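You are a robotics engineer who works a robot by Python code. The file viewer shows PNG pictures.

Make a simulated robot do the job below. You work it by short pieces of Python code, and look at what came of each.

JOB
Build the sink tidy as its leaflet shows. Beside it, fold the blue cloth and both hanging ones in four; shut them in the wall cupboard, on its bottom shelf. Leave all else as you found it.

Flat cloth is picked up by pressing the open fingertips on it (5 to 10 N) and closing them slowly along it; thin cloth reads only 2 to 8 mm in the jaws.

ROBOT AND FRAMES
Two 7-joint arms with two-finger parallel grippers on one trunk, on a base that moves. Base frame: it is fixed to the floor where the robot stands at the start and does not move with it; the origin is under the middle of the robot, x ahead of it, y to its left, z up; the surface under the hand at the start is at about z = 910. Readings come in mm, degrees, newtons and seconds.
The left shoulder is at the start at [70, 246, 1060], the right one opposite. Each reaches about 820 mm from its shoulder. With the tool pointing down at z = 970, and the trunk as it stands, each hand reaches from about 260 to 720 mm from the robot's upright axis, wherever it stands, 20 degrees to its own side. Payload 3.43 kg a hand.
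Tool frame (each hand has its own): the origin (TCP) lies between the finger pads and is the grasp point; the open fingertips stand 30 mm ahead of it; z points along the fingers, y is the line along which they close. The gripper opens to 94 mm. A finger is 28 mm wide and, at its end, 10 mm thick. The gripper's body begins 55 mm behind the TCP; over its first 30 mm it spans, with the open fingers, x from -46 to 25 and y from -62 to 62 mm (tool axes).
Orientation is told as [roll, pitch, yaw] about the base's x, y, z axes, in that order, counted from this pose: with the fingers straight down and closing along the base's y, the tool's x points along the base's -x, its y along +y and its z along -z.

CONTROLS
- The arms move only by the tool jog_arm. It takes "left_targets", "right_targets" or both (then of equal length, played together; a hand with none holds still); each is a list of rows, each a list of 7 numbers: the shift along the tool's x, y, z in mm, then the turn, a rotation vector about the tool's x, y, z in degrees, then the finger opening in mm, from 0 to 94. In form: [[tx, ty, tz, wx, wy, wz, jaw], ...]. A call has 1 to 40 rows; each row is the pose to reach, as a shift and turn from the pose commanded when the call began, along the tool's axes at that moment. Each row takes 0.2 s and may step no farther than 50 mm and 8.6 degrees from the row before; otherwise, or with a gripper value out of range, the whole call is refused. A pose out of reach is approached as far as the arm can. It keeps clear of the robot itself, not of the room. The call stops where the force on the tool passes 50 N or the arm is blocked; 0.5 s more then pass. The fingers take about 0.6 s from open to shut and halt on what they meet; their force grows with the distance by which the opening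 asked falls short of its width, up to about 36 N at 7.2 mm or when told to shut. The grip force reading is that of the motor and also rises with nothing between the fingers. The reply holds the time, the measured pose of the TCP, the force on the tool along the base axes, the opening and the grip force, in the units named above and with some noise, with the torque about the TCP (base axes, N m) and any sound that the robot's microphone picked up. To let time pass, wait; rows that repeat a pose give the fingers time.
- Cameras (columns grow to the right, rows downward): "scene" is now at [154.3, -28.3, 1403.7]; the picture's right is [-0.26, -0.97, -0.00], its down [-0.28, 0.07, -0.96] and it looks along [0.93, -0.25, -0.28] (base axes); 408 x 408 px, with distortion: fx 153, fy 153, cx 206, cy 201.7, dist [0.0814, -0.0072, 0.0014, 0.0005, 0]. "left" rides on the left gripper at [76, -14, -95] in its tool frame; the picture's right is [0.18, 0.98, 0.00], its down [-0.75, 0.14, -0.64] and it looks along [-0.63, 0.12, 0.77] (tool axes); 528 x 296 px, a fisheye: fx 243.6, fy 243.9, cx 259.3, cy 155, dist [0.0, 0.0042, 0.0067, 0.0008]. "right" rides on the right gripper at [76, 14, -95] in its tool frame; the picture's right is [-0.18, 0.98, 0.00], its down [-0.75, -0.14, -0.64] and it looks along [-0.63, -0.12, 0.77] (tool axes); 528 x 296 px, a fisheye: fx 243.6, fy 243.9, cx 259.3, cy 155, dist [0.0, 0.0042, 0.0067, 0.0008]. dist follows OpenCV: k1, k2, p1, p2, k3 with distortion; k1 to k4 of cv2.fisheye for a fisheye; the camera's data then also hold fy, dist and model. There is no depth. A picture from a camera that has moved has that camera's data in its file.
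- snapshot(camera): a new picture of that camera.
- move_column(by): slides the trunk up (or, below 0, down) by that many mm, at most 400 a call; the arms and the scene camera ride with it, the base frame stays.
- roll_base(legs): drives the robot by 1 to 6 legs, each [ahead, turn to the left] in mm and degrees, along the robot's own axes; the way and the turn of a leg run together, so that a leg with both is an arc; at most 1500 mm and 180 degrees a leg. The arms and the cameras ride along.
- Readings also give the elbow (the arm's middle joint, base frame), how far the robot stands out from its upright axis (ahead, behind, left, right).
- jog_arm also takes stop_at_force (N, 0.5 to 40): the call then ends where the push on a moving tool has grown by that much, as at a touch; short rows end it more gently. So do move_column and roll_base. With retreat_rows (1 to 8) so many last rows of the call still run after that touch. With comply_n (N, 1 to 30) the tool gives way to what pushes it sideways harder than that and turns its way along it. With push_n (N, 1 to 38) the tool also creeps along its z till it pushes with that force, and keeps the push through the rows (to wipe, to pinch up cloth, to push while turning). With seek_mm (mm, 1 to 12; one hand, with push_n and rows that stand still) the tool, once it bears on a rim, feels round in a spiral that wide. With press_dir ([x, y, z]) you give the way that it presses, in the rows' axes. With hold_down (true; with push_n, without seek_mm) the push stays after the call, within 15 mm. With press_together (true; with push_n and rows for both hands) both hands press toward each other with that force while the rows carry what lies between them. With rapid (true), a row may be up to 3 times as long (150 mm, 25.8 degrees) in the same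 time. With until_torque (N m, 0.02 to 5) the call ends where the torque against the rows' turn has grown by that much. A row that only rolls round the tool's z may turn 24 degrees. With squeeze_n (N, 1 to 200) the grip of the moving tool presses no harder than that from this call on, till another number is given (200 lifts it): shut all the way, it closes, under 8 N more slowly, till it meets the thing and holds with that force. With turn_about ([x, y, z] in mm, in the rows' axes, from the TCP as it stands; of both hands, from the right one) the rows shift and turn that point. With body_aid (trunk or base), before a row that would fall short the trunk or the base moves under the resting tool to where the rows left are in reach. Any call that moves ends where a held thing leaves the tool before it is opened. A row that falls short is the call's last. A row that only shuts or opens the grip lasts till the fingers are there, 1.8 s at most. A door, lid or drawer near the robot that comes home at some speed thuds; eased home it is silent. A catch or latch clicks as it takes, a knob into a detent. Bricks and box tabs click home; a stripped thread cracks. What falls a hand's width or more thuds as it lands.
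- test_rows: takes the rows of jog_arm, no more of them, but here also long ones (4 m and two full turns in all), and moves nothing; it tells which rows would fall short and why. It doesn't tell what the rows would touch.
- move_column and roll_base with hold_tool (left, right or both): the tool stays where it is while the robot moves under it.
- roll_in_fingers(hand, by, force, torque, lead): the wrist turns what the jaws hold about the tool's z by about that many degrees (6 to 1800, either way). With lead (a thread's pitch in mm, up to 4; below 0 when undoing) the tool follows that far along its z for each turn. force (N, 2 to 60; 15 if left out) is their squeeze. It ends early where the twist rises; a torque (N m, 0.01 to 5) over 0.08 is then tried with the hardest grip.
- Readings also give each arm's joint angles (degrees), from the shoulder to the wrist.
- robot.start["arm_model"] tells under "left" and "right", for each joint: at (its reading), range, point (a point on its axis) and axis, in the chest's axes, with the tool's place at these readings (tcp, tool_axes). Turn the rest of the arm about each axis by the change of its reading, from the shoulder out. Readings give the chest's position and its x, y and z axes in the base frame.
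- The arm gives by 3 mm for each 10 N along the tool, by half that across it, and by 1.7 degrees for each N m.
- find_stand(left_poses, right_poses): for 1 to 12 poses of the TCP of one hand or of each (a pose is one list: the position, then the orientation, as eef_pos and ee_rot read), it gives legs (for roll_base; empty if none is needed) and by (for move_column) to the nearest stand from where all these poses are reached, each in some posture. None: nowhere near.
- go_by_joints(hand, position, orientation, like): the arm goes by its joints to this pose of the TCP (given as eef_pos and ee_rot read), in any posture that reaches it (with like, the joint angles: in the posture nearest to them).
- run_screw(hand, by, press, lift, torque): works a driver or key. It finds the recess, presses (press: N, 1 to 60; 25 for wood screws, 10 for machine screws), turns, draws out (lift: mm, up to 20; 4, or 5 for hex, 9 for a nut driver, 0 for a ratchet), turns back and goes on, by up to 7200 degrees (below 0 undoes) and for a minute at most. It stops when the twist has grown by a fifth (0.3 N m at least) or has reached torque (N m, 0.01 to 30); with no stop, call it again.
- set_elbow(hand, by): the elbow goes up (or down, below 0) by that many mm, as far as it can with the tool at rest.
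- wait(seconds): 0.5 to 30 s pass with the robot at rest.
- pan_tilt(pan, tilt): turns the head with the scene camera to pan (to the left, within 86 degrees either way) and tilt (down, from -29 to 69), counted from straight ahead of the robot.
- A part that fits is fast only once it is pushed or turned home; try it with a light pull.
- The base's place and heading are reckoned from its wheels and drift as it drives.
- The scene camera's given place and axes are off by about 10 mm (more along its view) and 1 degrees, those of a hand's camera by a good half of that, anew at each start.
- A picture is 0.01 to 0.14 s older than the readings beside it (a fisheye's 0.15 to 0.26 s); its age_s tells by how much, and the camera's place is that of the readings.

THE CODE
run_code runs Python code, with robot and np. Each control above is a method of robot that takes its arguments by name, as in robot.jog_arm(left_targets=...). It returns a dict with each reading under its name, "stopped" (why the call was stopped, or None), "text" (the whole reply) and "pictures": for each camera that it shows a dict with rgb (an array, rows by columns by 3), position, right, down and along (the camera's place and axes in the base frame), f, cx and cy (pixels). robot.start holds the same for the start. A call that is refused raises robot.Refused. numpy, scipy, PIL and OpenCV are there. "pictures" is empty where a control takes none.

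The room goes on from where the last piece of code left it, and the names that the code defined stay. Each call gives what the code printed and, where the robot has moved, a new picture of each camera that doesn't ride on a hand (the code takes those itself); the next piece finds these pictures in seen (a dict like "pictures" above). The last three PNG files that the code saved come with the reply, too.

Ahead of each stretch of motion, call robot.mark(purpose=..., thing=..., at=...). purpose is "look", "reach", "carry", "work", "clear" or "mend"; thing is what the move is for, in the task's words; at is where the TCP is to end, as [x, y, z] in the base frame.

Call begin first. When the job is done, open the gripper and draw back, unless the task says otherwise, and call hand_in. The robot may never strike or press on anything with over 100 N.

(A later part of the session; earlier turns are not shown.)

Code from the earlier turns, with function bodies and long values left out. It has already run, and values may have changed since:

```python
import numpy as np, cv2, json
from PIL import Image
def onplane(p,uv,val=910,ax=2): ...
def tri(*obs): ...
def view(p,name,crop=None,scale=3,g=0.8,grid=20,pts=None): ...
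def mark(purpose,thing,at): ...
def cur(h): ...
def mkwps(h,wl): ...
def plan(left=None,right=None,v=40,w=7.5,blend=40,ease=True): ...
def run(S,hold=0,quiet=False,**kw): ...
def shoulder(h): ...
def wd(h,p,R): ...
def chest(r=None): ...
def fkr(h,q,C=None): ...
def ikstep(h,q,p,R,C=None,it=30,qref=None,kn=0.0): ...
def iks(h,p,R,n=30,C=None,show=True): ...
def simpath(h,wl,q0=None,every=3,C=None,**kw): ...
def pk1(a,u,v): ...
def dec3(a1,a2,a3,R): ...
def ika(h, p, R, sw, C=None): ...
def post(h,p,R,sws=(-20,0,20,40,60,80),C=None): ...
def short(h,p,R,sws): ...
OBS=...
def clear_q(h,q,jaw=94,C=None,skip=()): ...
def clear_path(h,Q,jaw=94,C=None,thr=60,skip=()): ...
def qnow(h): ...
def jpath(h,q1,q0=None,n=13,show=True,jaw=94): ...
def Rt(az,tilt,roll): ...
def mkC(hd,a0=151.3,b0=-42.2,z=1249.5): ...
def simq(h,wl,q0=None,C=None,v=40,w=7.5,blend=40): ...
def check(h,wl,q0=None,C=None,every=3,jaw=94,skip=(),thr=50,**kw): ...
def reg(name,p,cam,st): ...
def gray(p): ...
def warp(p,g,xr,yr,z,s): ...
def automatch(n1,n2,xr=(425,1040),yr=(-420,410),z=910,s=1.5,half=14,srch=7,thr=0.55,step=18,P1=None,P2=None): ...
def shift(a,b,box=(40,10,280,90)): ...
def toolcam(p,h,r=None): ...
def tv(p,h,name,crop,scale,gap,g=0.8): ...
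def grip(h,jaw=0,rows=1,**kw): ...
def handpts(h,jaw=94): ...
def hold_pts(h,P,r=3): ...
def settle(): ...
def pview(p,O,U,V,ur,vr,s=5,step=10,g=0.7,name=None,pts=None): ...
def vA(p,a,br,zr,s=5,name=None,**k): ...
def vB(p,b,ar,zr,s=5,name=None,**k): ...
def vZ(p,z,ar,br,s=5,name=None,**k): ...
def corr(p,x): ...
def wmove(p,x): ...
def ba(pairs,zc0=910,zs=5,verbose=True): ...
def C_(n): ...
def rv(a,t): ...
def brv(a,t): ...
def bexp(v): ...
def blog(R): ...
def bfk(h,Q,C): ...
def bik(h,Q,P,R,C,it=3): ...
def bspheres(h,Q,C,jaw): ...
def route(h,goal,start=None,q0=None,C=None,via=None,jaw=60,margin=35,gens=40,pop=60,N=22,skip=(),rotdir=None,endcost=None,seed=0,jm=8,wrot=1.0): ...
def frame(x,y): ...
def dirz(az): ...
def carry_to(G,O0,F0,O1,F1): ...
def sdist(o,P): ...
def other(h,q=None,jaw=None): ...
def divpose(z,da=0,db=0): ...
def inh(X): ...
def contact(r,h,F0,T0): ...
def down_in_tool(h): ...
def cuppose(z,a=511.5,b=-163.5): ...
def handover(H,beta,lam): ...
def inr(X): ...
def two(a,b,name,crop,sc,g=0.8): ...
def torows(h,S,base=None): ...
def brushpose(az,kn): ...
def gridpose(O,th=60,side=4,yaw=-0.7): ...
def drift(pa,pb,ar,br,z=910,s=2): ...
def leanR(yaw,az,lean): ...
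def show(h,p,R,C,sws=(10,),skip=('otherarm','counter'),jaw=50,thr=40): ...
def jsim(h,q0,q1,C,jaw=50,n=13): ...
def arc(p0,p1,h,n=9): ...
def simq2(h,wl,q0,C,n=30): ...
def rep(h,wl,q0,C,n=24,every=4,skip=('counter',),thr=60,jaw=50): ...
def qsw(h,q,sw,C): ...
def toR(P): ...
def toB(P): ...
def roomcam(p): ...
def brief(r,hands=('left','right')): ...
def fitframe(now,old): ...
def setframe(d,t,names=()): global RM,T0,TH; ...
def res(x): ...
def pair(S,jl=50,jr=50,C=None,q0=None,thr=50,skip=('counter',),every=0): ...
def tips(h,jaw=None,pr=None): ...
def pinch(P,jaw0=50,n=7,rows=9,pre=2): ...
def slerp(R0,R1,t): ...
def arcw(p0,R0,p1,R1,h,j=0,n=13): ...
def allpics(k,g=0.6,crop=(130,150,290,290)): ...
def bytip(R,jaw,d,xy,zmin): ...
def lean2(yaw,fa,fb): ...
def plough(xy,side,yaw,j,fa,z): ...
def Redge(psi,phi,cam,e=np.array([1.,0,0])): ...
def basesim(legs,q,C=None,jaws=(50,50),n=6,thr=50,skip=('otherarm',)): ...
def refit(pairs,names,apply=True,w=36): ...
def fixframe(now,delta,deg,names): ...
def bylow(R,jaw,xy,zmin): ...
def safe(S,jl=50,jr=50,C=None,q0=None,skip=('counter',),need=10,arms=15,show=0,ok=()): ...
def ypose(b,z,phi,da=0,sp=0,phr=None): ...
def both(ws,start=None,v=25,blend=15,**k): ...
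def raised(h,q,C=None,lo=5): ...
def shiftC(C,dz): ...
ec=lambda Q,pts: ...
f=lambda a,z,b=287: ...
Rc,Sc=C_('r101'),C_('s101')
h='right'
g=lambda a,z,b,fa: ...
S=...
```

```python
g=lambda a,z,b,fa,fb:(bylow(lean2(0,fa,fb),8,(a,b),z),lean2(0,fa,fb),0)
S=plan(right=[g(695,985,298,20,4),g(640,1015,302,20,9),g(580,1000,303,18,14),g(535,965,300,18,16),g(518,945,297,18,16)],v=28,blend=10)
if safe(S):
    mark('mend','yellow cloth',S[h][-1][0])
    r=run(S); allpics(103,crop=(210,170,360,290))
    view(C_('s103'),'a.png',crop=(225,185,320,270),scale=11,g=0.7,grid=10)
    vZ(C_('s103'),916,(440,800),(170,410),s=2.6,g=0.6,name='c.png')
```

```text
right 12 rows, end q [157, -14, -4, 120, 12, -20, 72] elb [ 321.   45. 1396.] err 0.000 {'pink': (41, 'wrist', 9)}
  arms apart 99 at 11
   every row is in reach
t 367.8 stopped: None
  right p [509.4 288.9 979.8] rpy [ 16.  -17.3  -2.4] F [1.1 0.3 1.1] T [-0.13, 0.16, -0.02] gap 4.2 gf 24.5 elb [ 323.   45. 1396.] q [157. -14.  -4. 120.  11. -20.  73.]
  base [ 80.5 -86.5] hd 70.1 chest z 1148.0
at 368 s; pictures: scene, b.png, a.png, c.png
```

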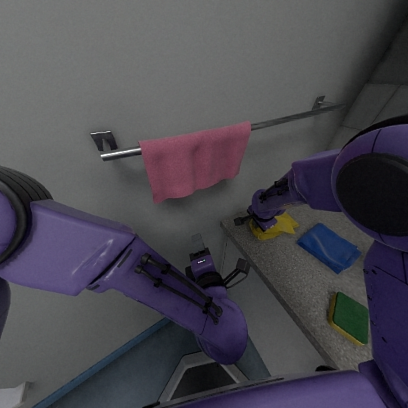

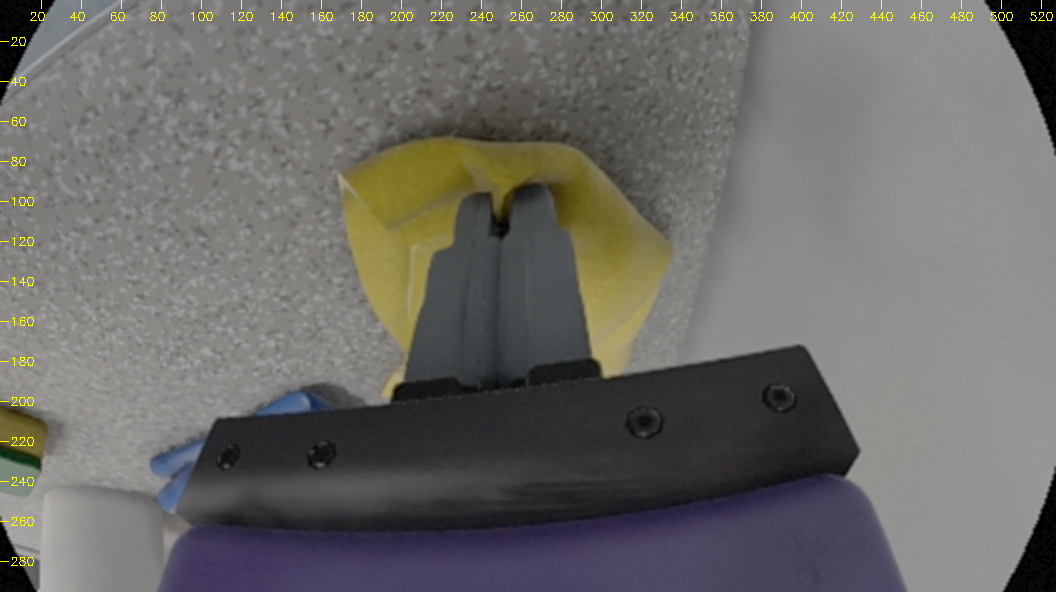

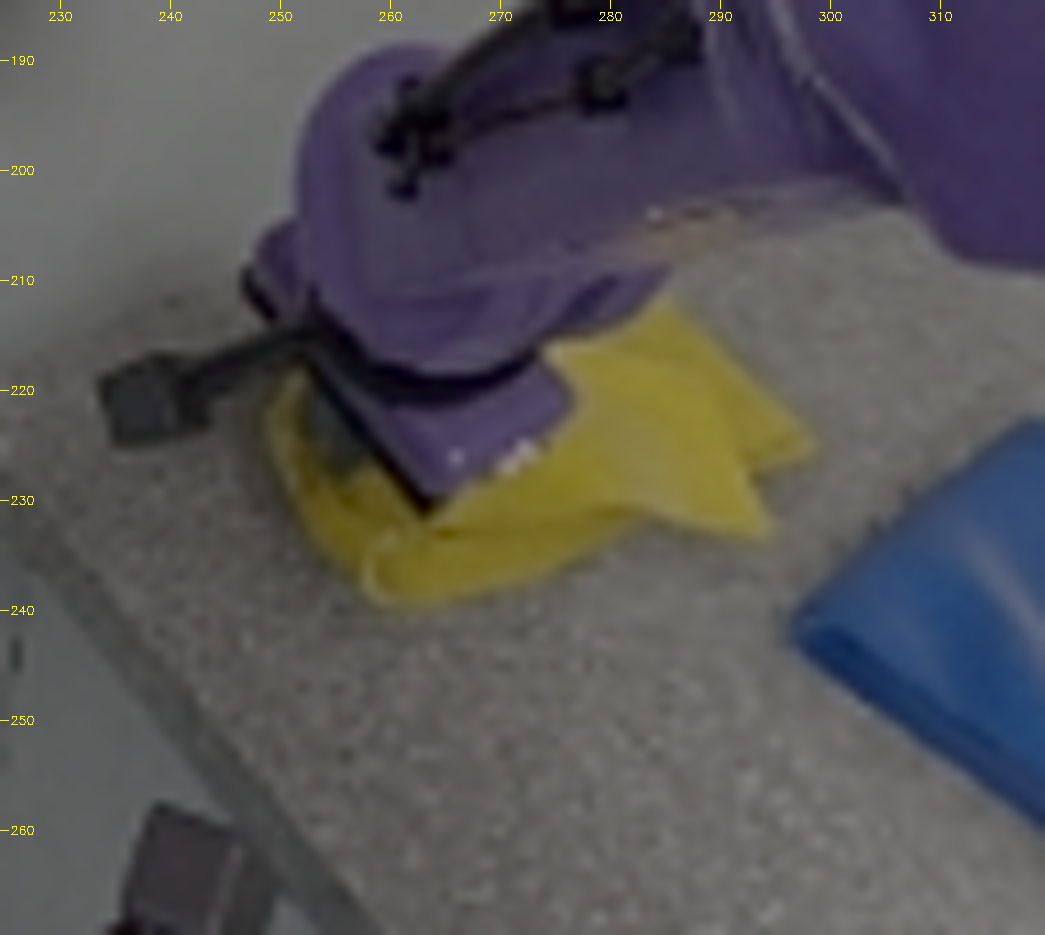

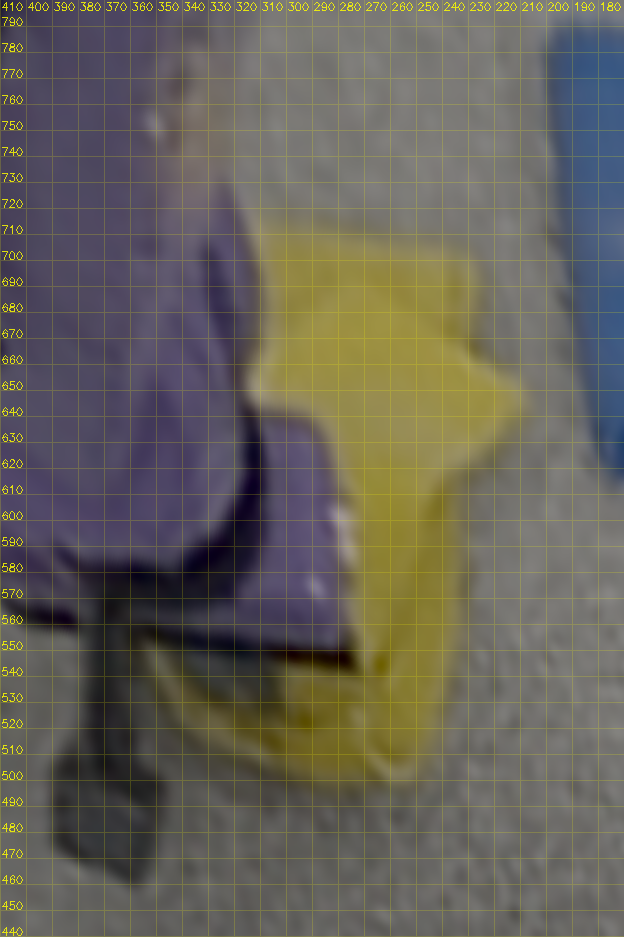

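```python
h='right'; p,R=cur(h)
Rv=lean2(90,0,15); pv=bylow(Rv,30,(660,300),1030)
S=plan(right=[(p+[-10,0,3],R,22),(p+[-22,0,30],R,26),(p+[20,0,75],slerp(R,Rv,.35),30),(pv,Rv,30)],v=30,w=8,blend=15)
S[h]=[(p,R,20)]+S[h]
if safe(S):
    r=run(S); allpics(104,crop=(210,170,360,290))
    view(C_('s104'),'a.png',crop=(225,185,320,270),scale=11,g=0.7,grid=10)
    Image.fromarray(np.hstack([vZ(C_(n),916,(430,780),(170,410),s=2.6,g=0.7) for n in ('r104','s104')])).save('c.png')
```

```text
right 15 rows, end q [157, 38, 2, 90, -16, -64, -3] elb [ 544.  -55. 1348.] err 0.000 {'pink': (37, 'wrist', 2)}
  arms apart 96 at 1
   every row is in reach
t 371.8 stopped: None
  right p [ 660.4  291.7 1062.4] rpy [  0.  -15.1  90. ] F [-0.2 -0.6  0.2] T [0.05, -0.01, -0.03] gap 29.3 gf 0.1 elb [ 544.  -56. 1348.] q [157.  38.   2.  90. -16. -63.  -4.]
  base [ 80.5 -86.5] hd 70.1 chest z 1147.4
at 372 s; pictures: scene, b.png, a.png, c.png
```

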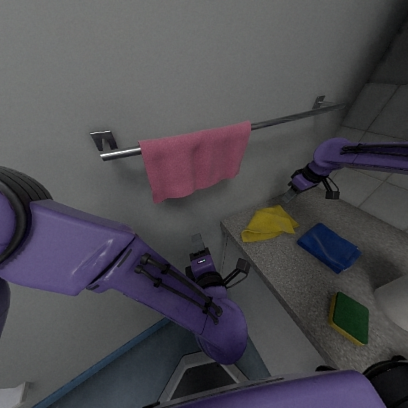

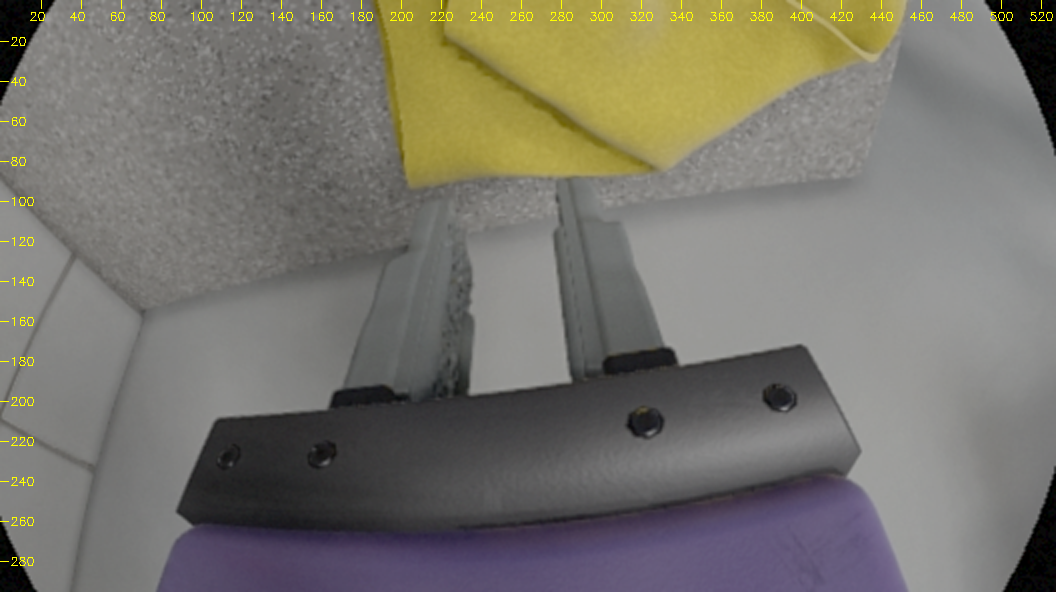

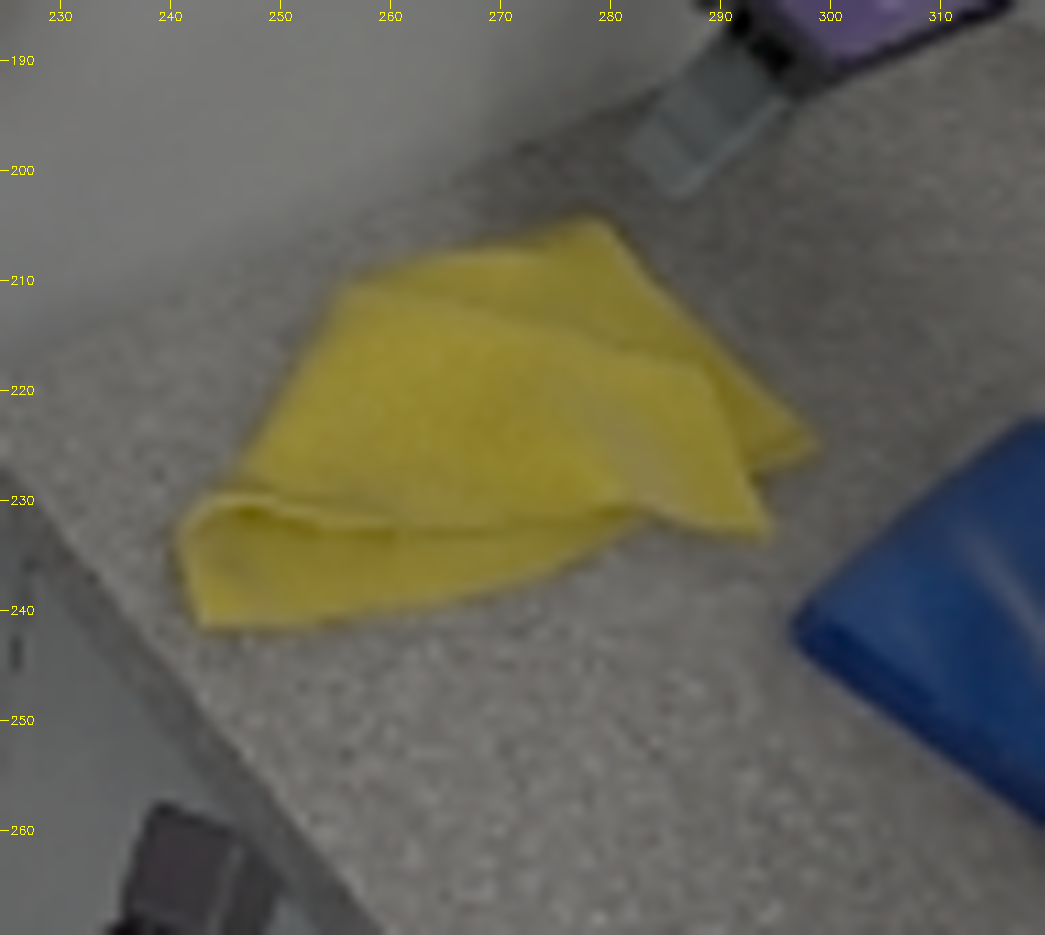

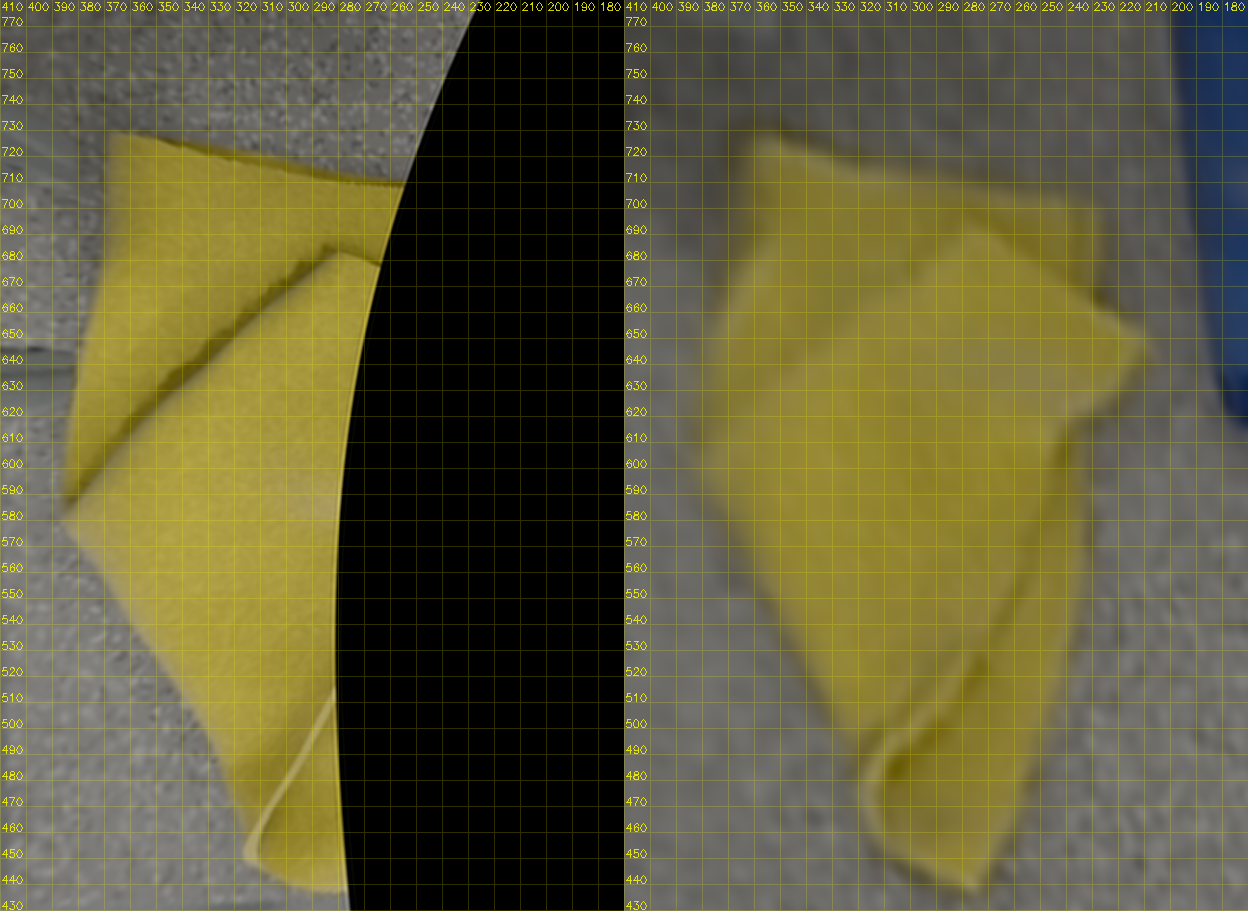

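```python
Sc,L=C_('s104'),C_('l104')
view(Sc,'a.png',crop=(90,100,270,220),scale=8,g=0.7,grid=10)
view(L,'b.png',crop=(0,0,130,200),scale=5,g=0.7,grid=10)
print(L['position'],Sc['position'])
print('top',onplane(Sc,np.array([(138,141),(249,120.5)],float),1346,2))
print('bottom near',tri((Sc,(153.3,202.3)),(L,(52,167))))
print('bottom far',tri((Sc,(238,173)),(C_('l89'),(87,80))),tri((Sc,(238,173)),(C_('s87'),(161,175))))
print('bottom near2',tri((C_('l89'),(77,283)),(L,(52,167))))
```

```text
[ 286.6  154.2 1109.7] [ 148.5   34.2 1459.1]
top [[ 173.6  350.9 1346. ]
 [ 428.6  342.6 1346. ]]
bottom near (array([ 160.6,  337. , 1204.9]), [[-0.6, 0.7], [-0.9, -2.3]])
bottom far (array([ 418.2,  342. , 1205.4]), [[-0.4, 0.2], [-0.4, -1.0]]) (array([ 420.3,  342.7, 1206.4]), [[0.1, -0.4], [0.0, 0.3]])
bottom near2 (array([ 138.5,  366.3, 1219.2]), [[-0.1, 0.4], [0.1, -0.5]])
at 372 s; pictures: a.png, b.png
```

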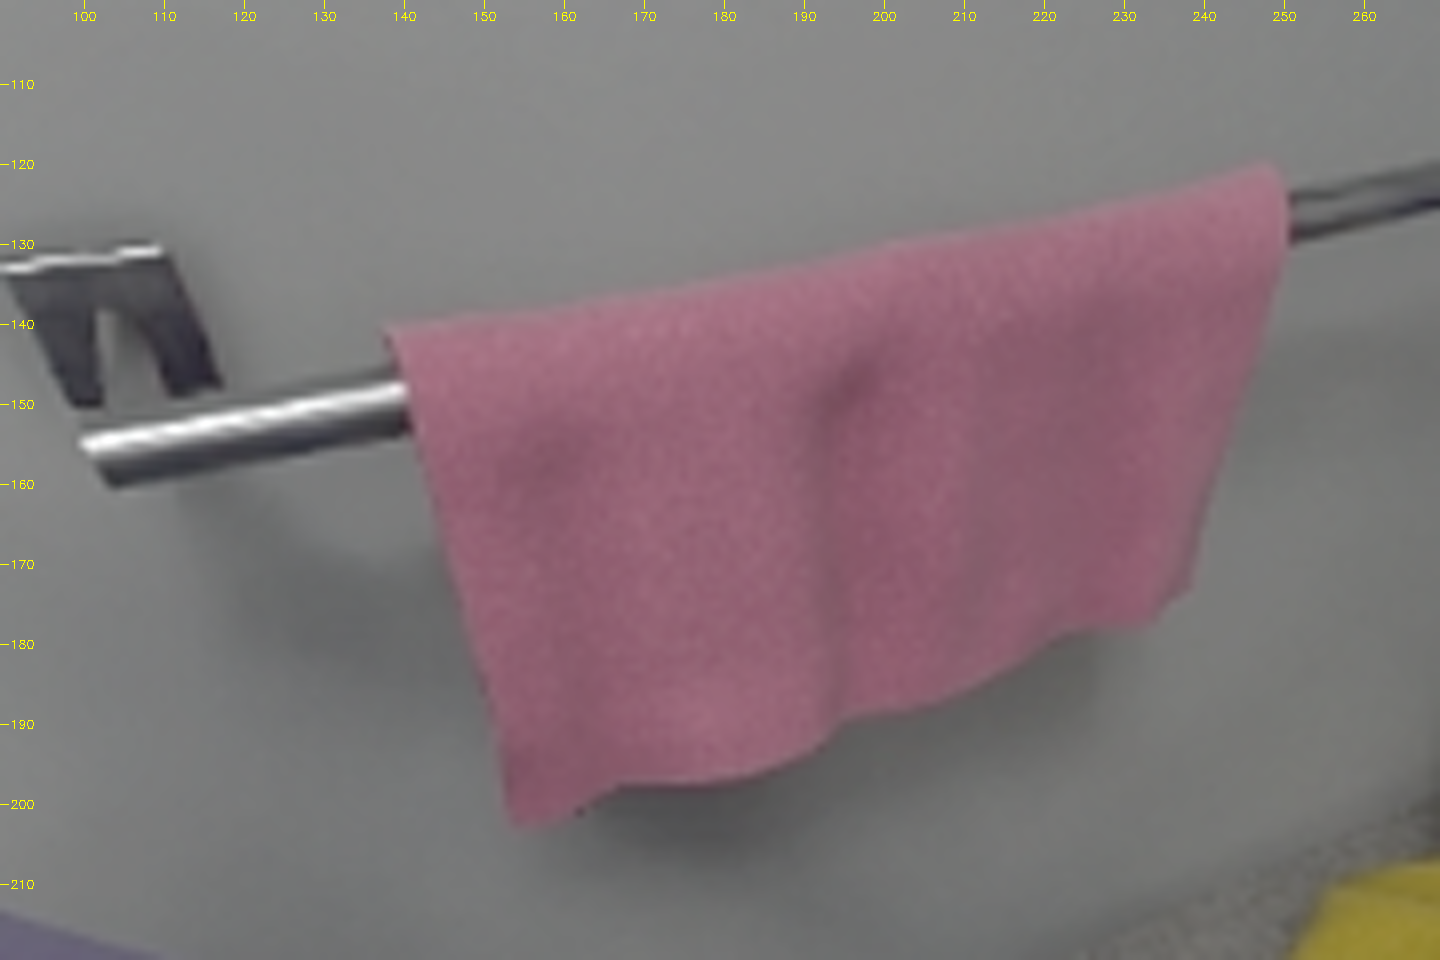

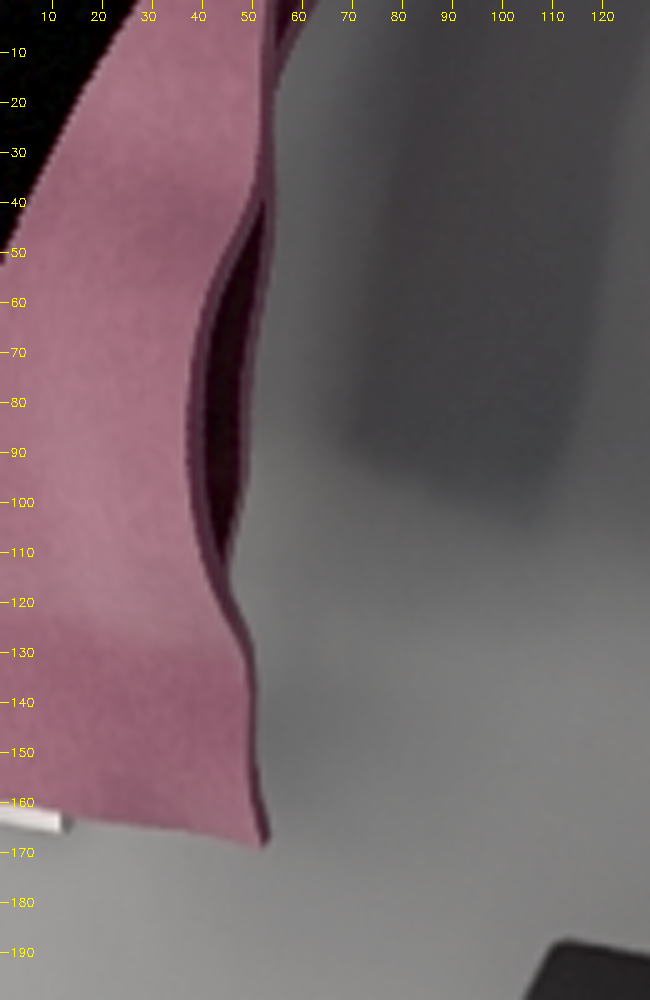

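```python
h='right'
Rp=lean2(90,0,10); pp=bylow(Rp,36,(636,256),925)
S=plan(right=[(pp+[0,0,35],Rp,36),(pp+[0,0,12],Rp,36)],v=30,blend=12)
if safe(S):
    mark('mend','yellow cloth',pp)
    r=run(S); allpics(105,crop=(210,170,360,290)); print(tips(h))
    vZ(C_('r105'),921,(560,740),(170,340),s=5,g=0.7,name='a.png')
```

```text
right 6 rows, end q [154, 38, -3, 102, -24, -50, -3] elb [ 549.  -49. 1340.] err 0.000 {'blue': (43, 'finger', 5)}
  arms apart 176 at 5
   every row is in reach
t 373.5 stopped: None
  right p [635.5 251.3 969.5] rpy [ 0.  -9.9 90. ] F [ 0.7 -0.4  0.5] T [0.04, 0.1, 0.02] gap 36.3 gf 0.1 elb [ 547.  -47. 1342.] q [154.  37.  -4. 102. -23. -50.  -4.]
  base [ 80.5 -86.5] hd 70.1 chest z 1147.4
[[653.5 270.2 942.4]
 [653.5 242.6 937.5]
 [663.5 270.2 942.4]
 [663.5 242.6 937.5]
 [617.5 270.2 942.4]
 [617.5 242.7 937.5]
 [607.5 270.3 942.4]
 [607.5 242.7 937.5]]
at 373 s; pictures: scene, b.png, c.png, a.png
```

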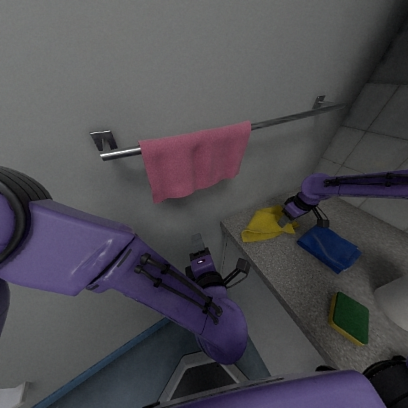

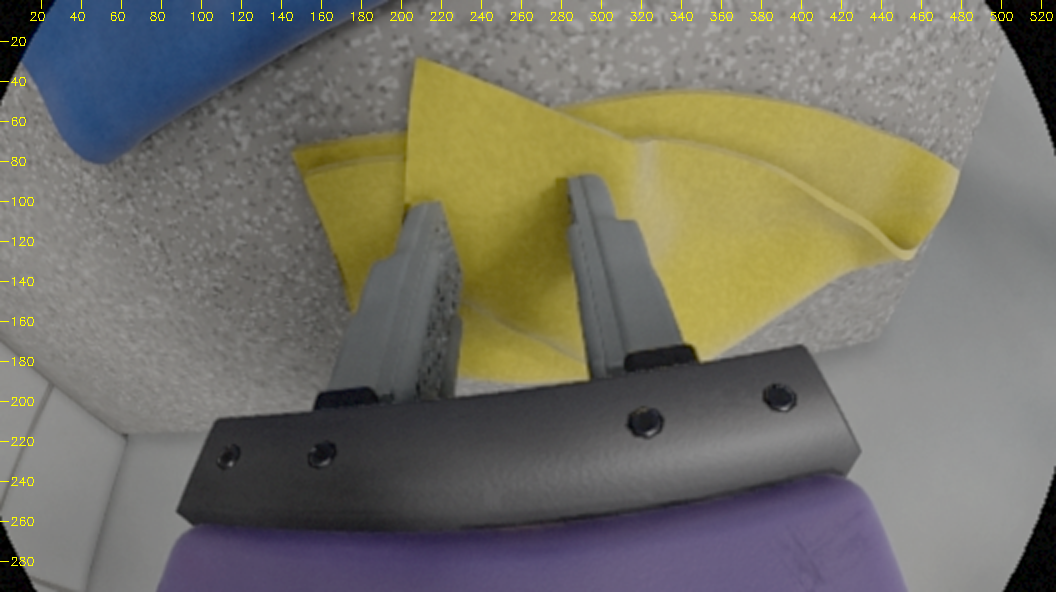

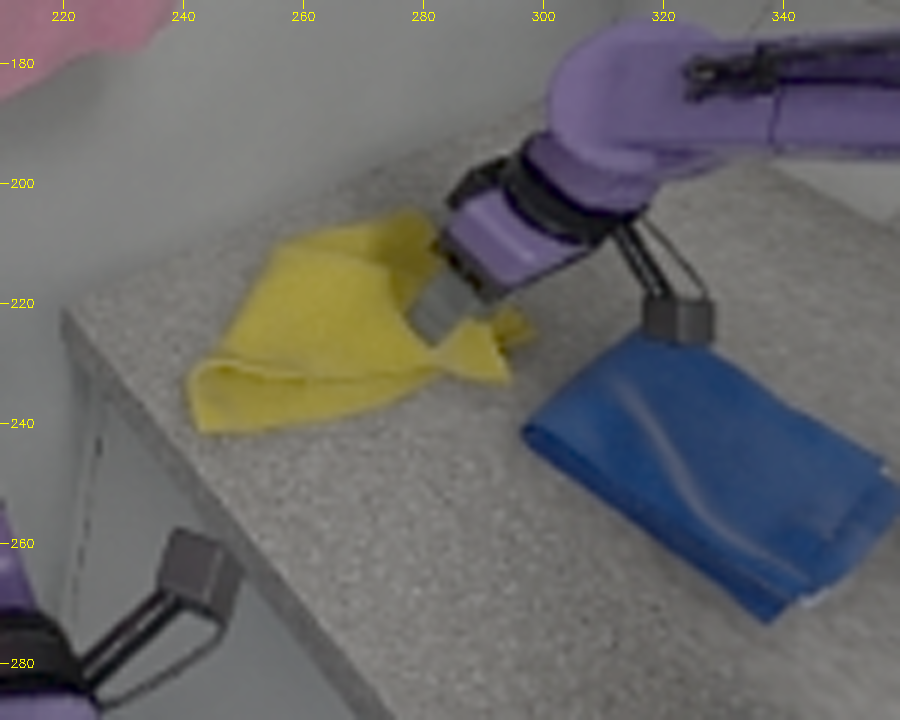

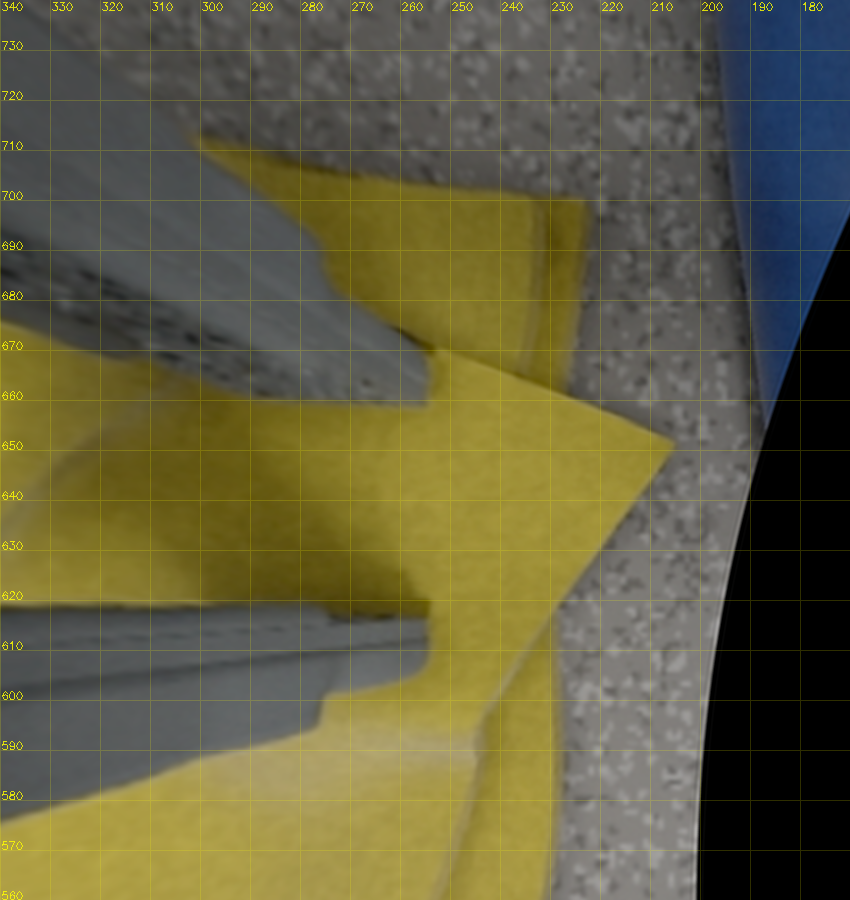

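```python
h='right'
Rp=lean2(90,-4,10); pp=bylow(Rp,36,(637,257),922)
r=run({h:[(pp+[0,0,5],Rp,36),(pp,Rp,36)]},quiet=True)
p,R=cur(h)
r=run({h:[(p,R,36)]*3+[(p,R,20),(p,R,0)]},push_n=6,press_dir=down_in_tool(h))
allpics(106,crop=(210,170,360,290)); print(tips(h)[:,2].min())
```

```text
t 376.9 stopped: None
  right p [638.8 251.8 953.2] rpy [  4.2 -10.4  89.6] F [-0.5 -1.1  5.6] T [0.06, -0.05, -0.06] gap 4.9 gf 24.7 elb [ 563.  -48. 1323.] q [151.  41.  -2.  99. -21. -52.  -7.]
  base [ 80.5 -86.5] hd 70.1 chest z 1147.4
   right off by [ 0.4 -0.6 -4. ]
920.5244799369923
at 377 s; pictures: scene, a.png, b.png, c.png
```

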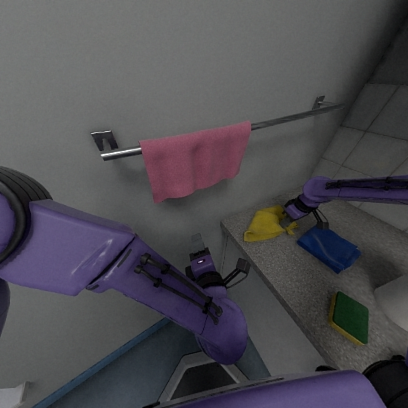

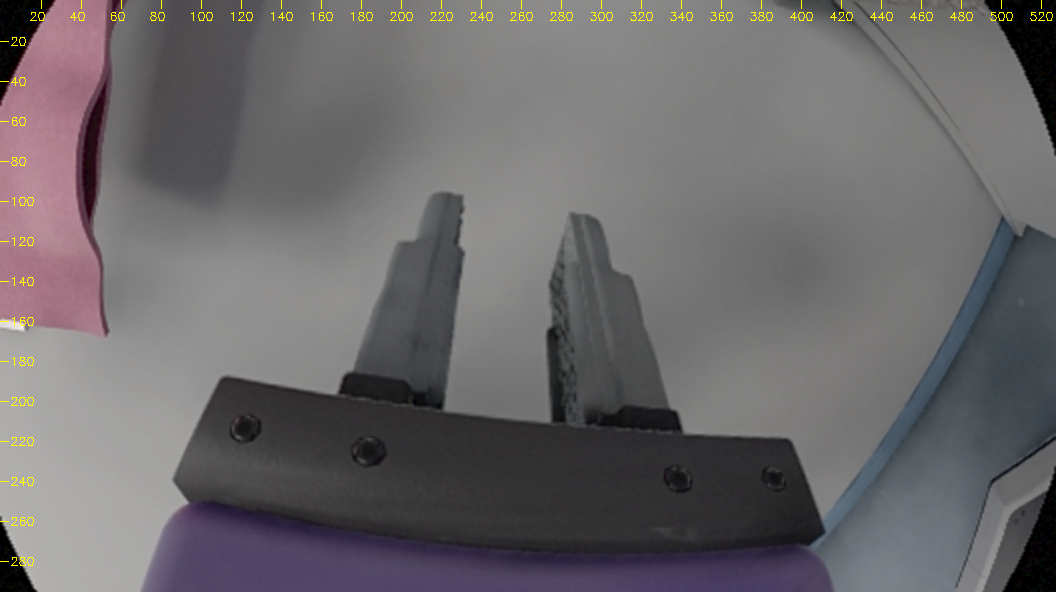

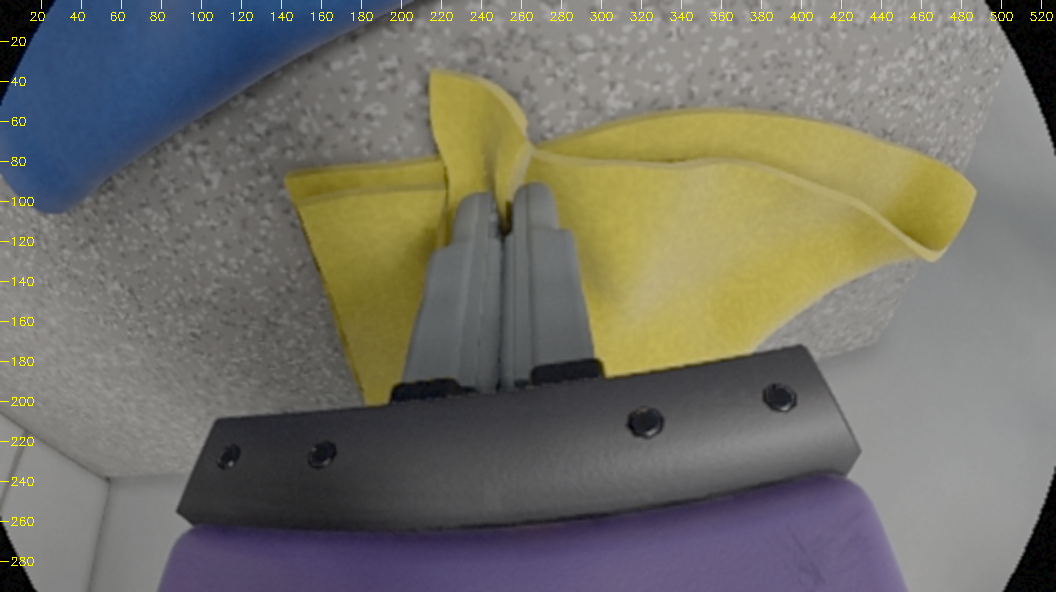

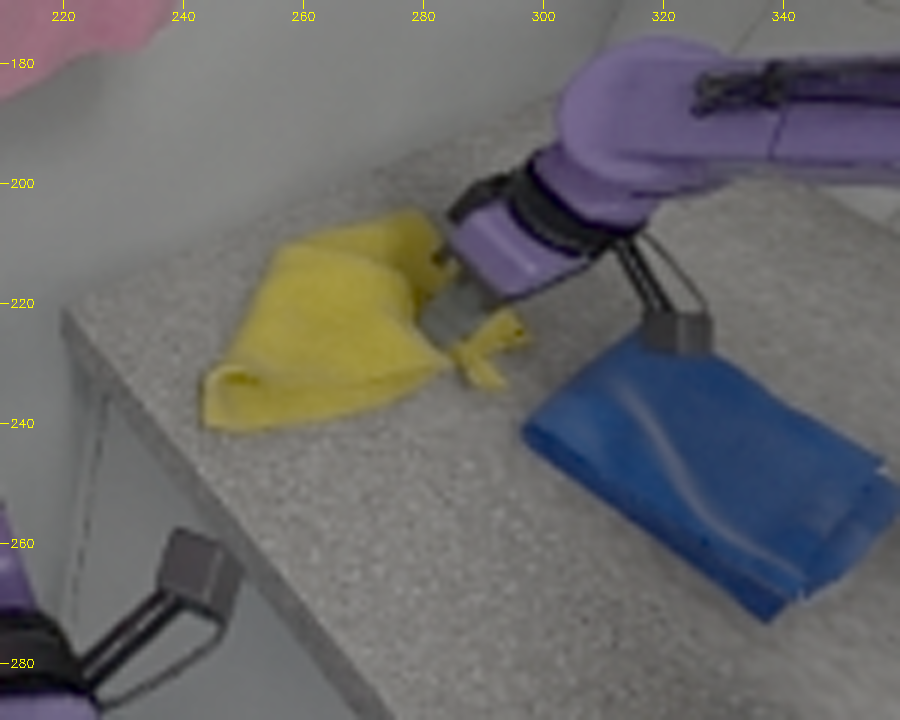

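```python
k=lambda a,b,z,yaw,fa=0,fb=12:(bylow(lean2(yaw,fa,fb),6,(a,b),z),lean2(yaw,fa,fb),0)
S=plan(right=[k(625,258,948,87,-3,10),k(590,268,978,73),k(550,290,990,55),k(515,315,978,38,3,14),k(495,318,955,28,4,15)],v=22,blend=10)
if safe(S):
    mark('mend','yellow cloth',S[h][-1][0])
    r=run(S); allpics(107,crop=(210,170,360,290))
    view(C_('s107'),'a.png',crop=(225,185,320,270),scale=11,g=0.7,grid=10)
    Image.fromarray(np.hstack([vZ(C_(n),916,(410,760),(170,420),s=2.6,g=0.7) for n in ('r107','s107')])).save('c.png')
```

```text
right 12 rows, end q [155, 4, 1, 113, 4, -31, 52] elb [ 406.   24. 1398.] err 0.000 {'pink': (31, 'wrist', 11), 'blue': (44, 'finger', 0)}
  arms apart 120 at 11
   every row is in reach
t 379.8 stopped: None
  right p [493.2 310.2 985.9] rpy [ 11.2 -10.4  27.3] F [ 0.  -0.6  0.6] T [0.05, 0.0, 0.07] gap 4.6 gf 24.0 elb [ 403.   28. 1398.] q [155.   3.   0. 113.   5. -31.  51.]
  base [ 80.5 -86.5] hd 70.1 chest z 1147.4
   right off by [ 0.2 -0.1 -3.1]
at 380 s; pictures: scene, b.png, a.png, c.png
```

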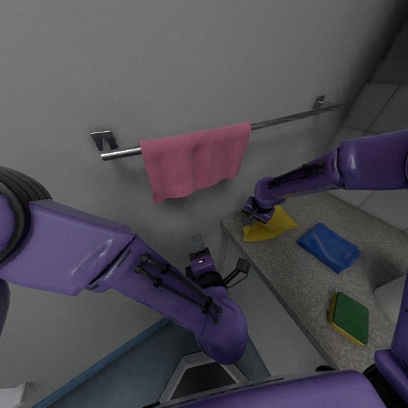

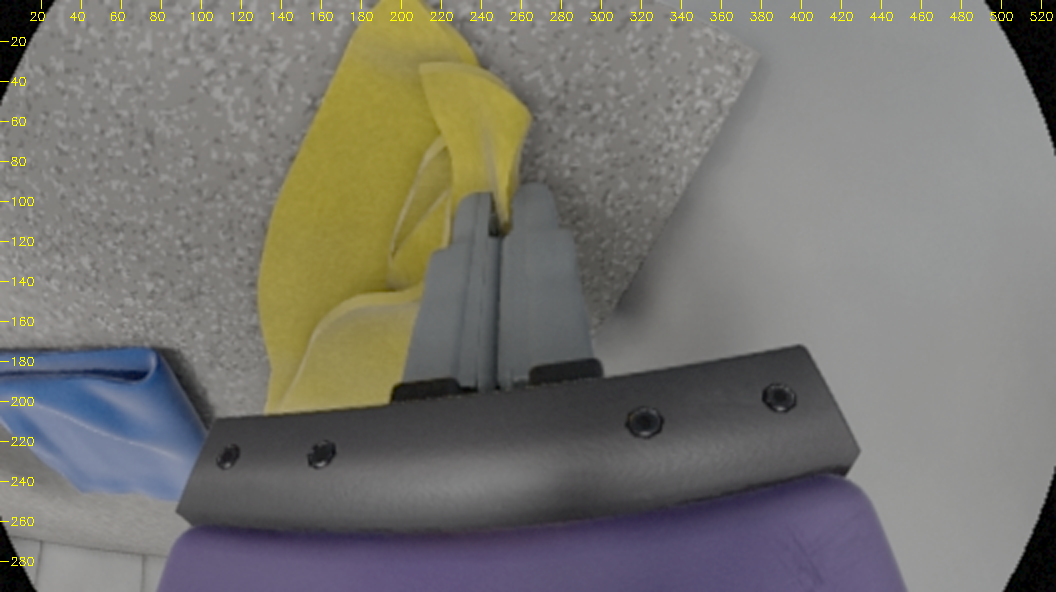

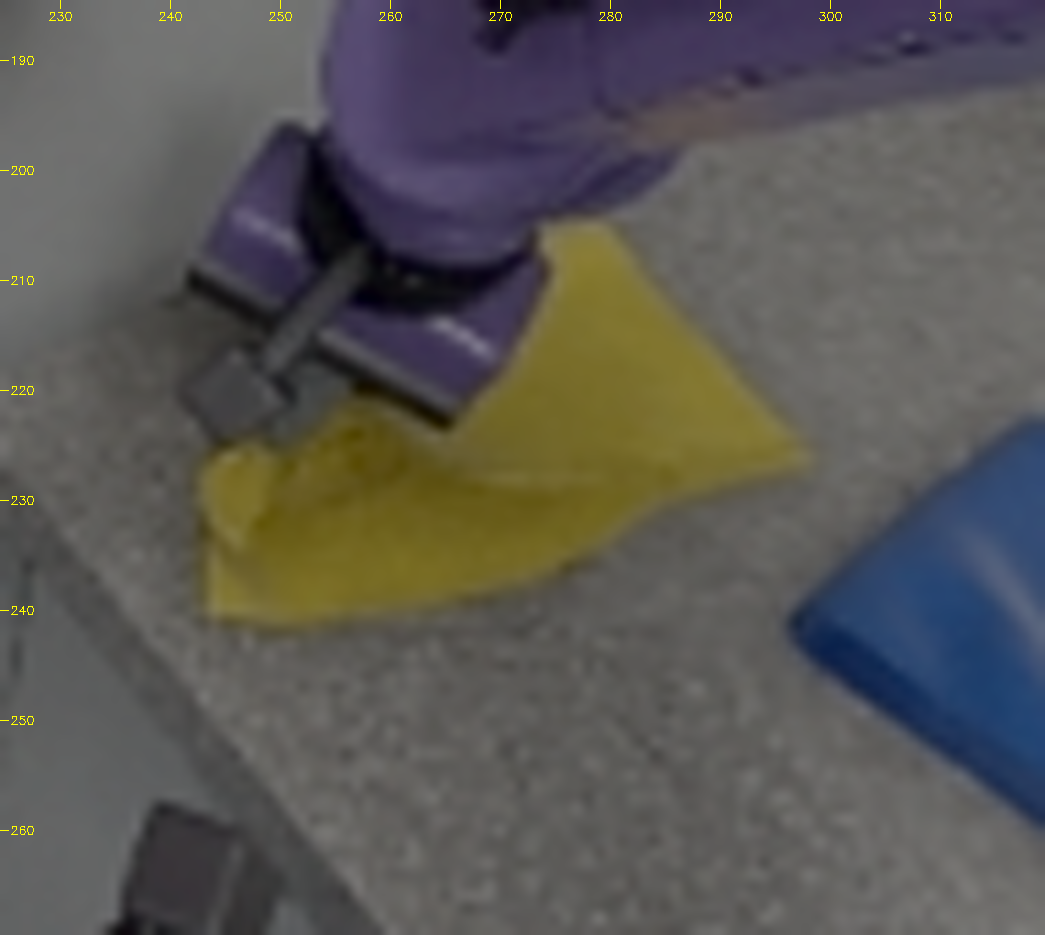

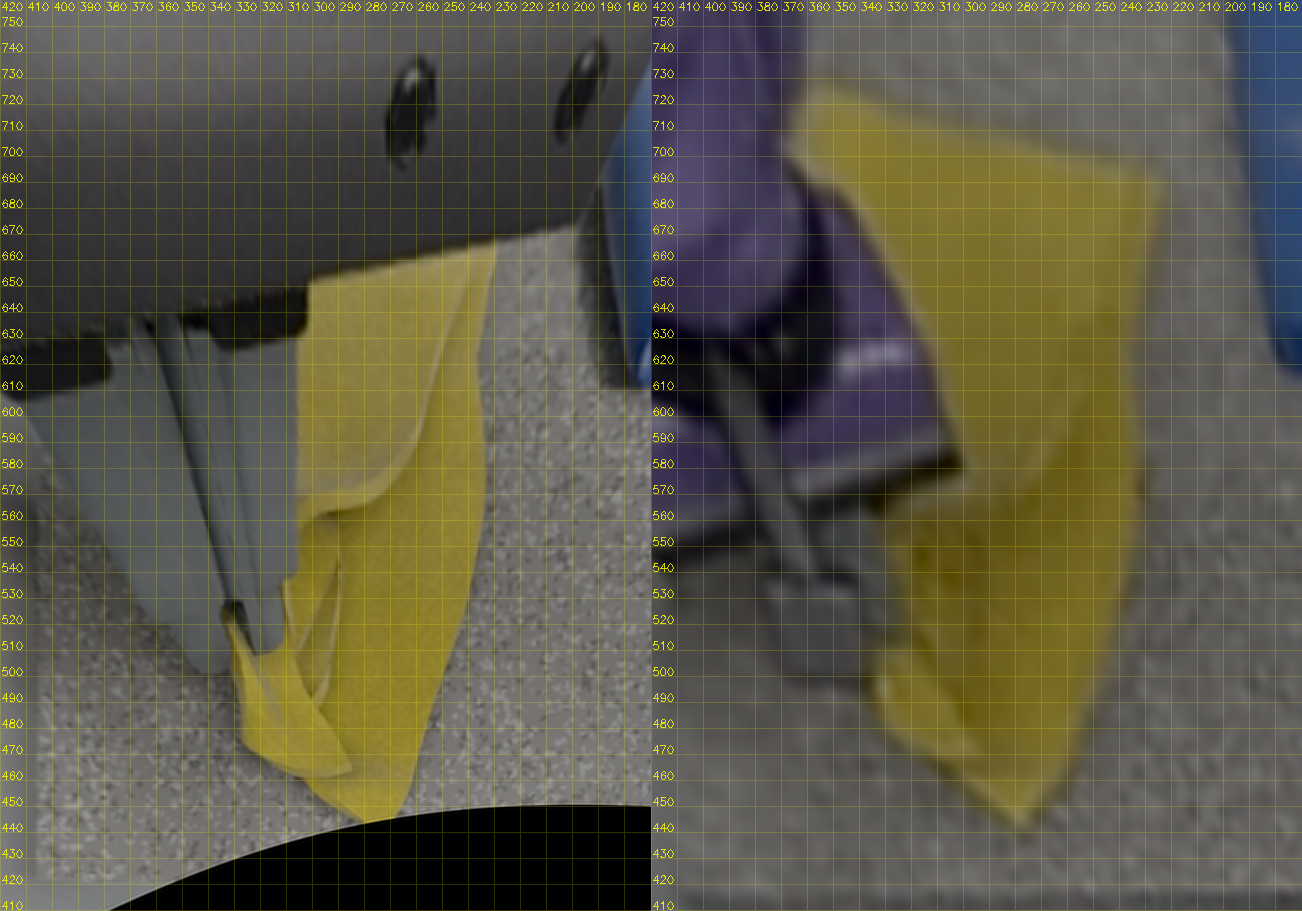

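```python
OBS['pink']=('box',[150,325,1195],[432,410,1350]); OBS['rail']=('box',[105,342,1322],[880,410,1346])
C0=chest()
c1=np.array([443,276.]); 
RLp=leanR(203,23,22); pLp=bylow(RLp,30,c1+34*dirz(23)[:2],915); show('left',pLp,RLp,C0,sws=(10,30,50))
RRh=lean2(100,0,18); pRh=bylow(RRh,6,(585,325),1045); show('right',pRh,RRh,C0,sws=(10,30))
print('hang / lay / fold')
for b,z,phi in ((205,1185,-60),(335,1050,-60),(262,942,-50)):
    RL=Redge(35,phi,1); show('left',np.array([500,b,z])-30*RL[:,2],RL,C0,sws=(10,30))
    RR=lean2(125,0,22); show('right',bylow(RR,6,(705,b+5),z-3),RR,C0,sws=(10,30))
print(qnow('left'),qnow('right'))
```

```text
left [464, 285, 948] wd 559
     sw 10 -
     sw 30 -
     sw 50 [111, -21, 62, 65, -52, -58, -131] | [111, -21, 62, 65, 97, 58, 17] {'pink': (18, 'fore')}
right [585, 316, 1078] wd 453
     sw 10 [160, 13, -8, 99, 14, -52, -29] {}
     sw 30 [160, 29, 4, 99, -13, -56, -9] | [160, 29, 4, 99, 138, 56, 141] {}
hang / lay / fold
left [483, 193, 1206] wd 538
     sw 10 -
     sw 30 [147, -19, 77, 73, -50, -63, -147] | [147, -19, 77, 73, 96, 63, -1] {}
right [705, 199, 1217] wd 499
     sw 10 -
     sw 30 -
left [483, 323, 1071] wd 535
     sw 10 -
     sw 30 [132, -19, 57, 74, -65, -40, -153] | [132, -19, 57, 74, 95, 40, 6] {'pink': (17, 'grip')}
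right [705, 329, 1082] wd 528
     sw 10 [148, 21, -14, 76, 23, -60, -67] {}
     sw 30 [150, 34, 0, 76, -2, -62, -52] | [150, 34, 0, 76, 145, 62, 95] {}
left [483, 246, 961] wd 510
     sw 10 -
     sw 30 -
right [705, 256, 974] wd 468
     sw 10 [149, 26, -21, 95, 23, -40, -88] {'blue': (37, 'finger')}
     sw 30 [155, 41, -11, 95, -11, -41, -63] | [155, 41, -11, 95, 148, 41, 96] {'blue': (37, 'finger')}
[140.6  -9.7  66.4 130.6  23.6 117.5  28. ] [155.2   3.1   0.3 113.1   5.2 -31.2  50.7]
at 380 s; pictures: none, as the robot has not moved
```

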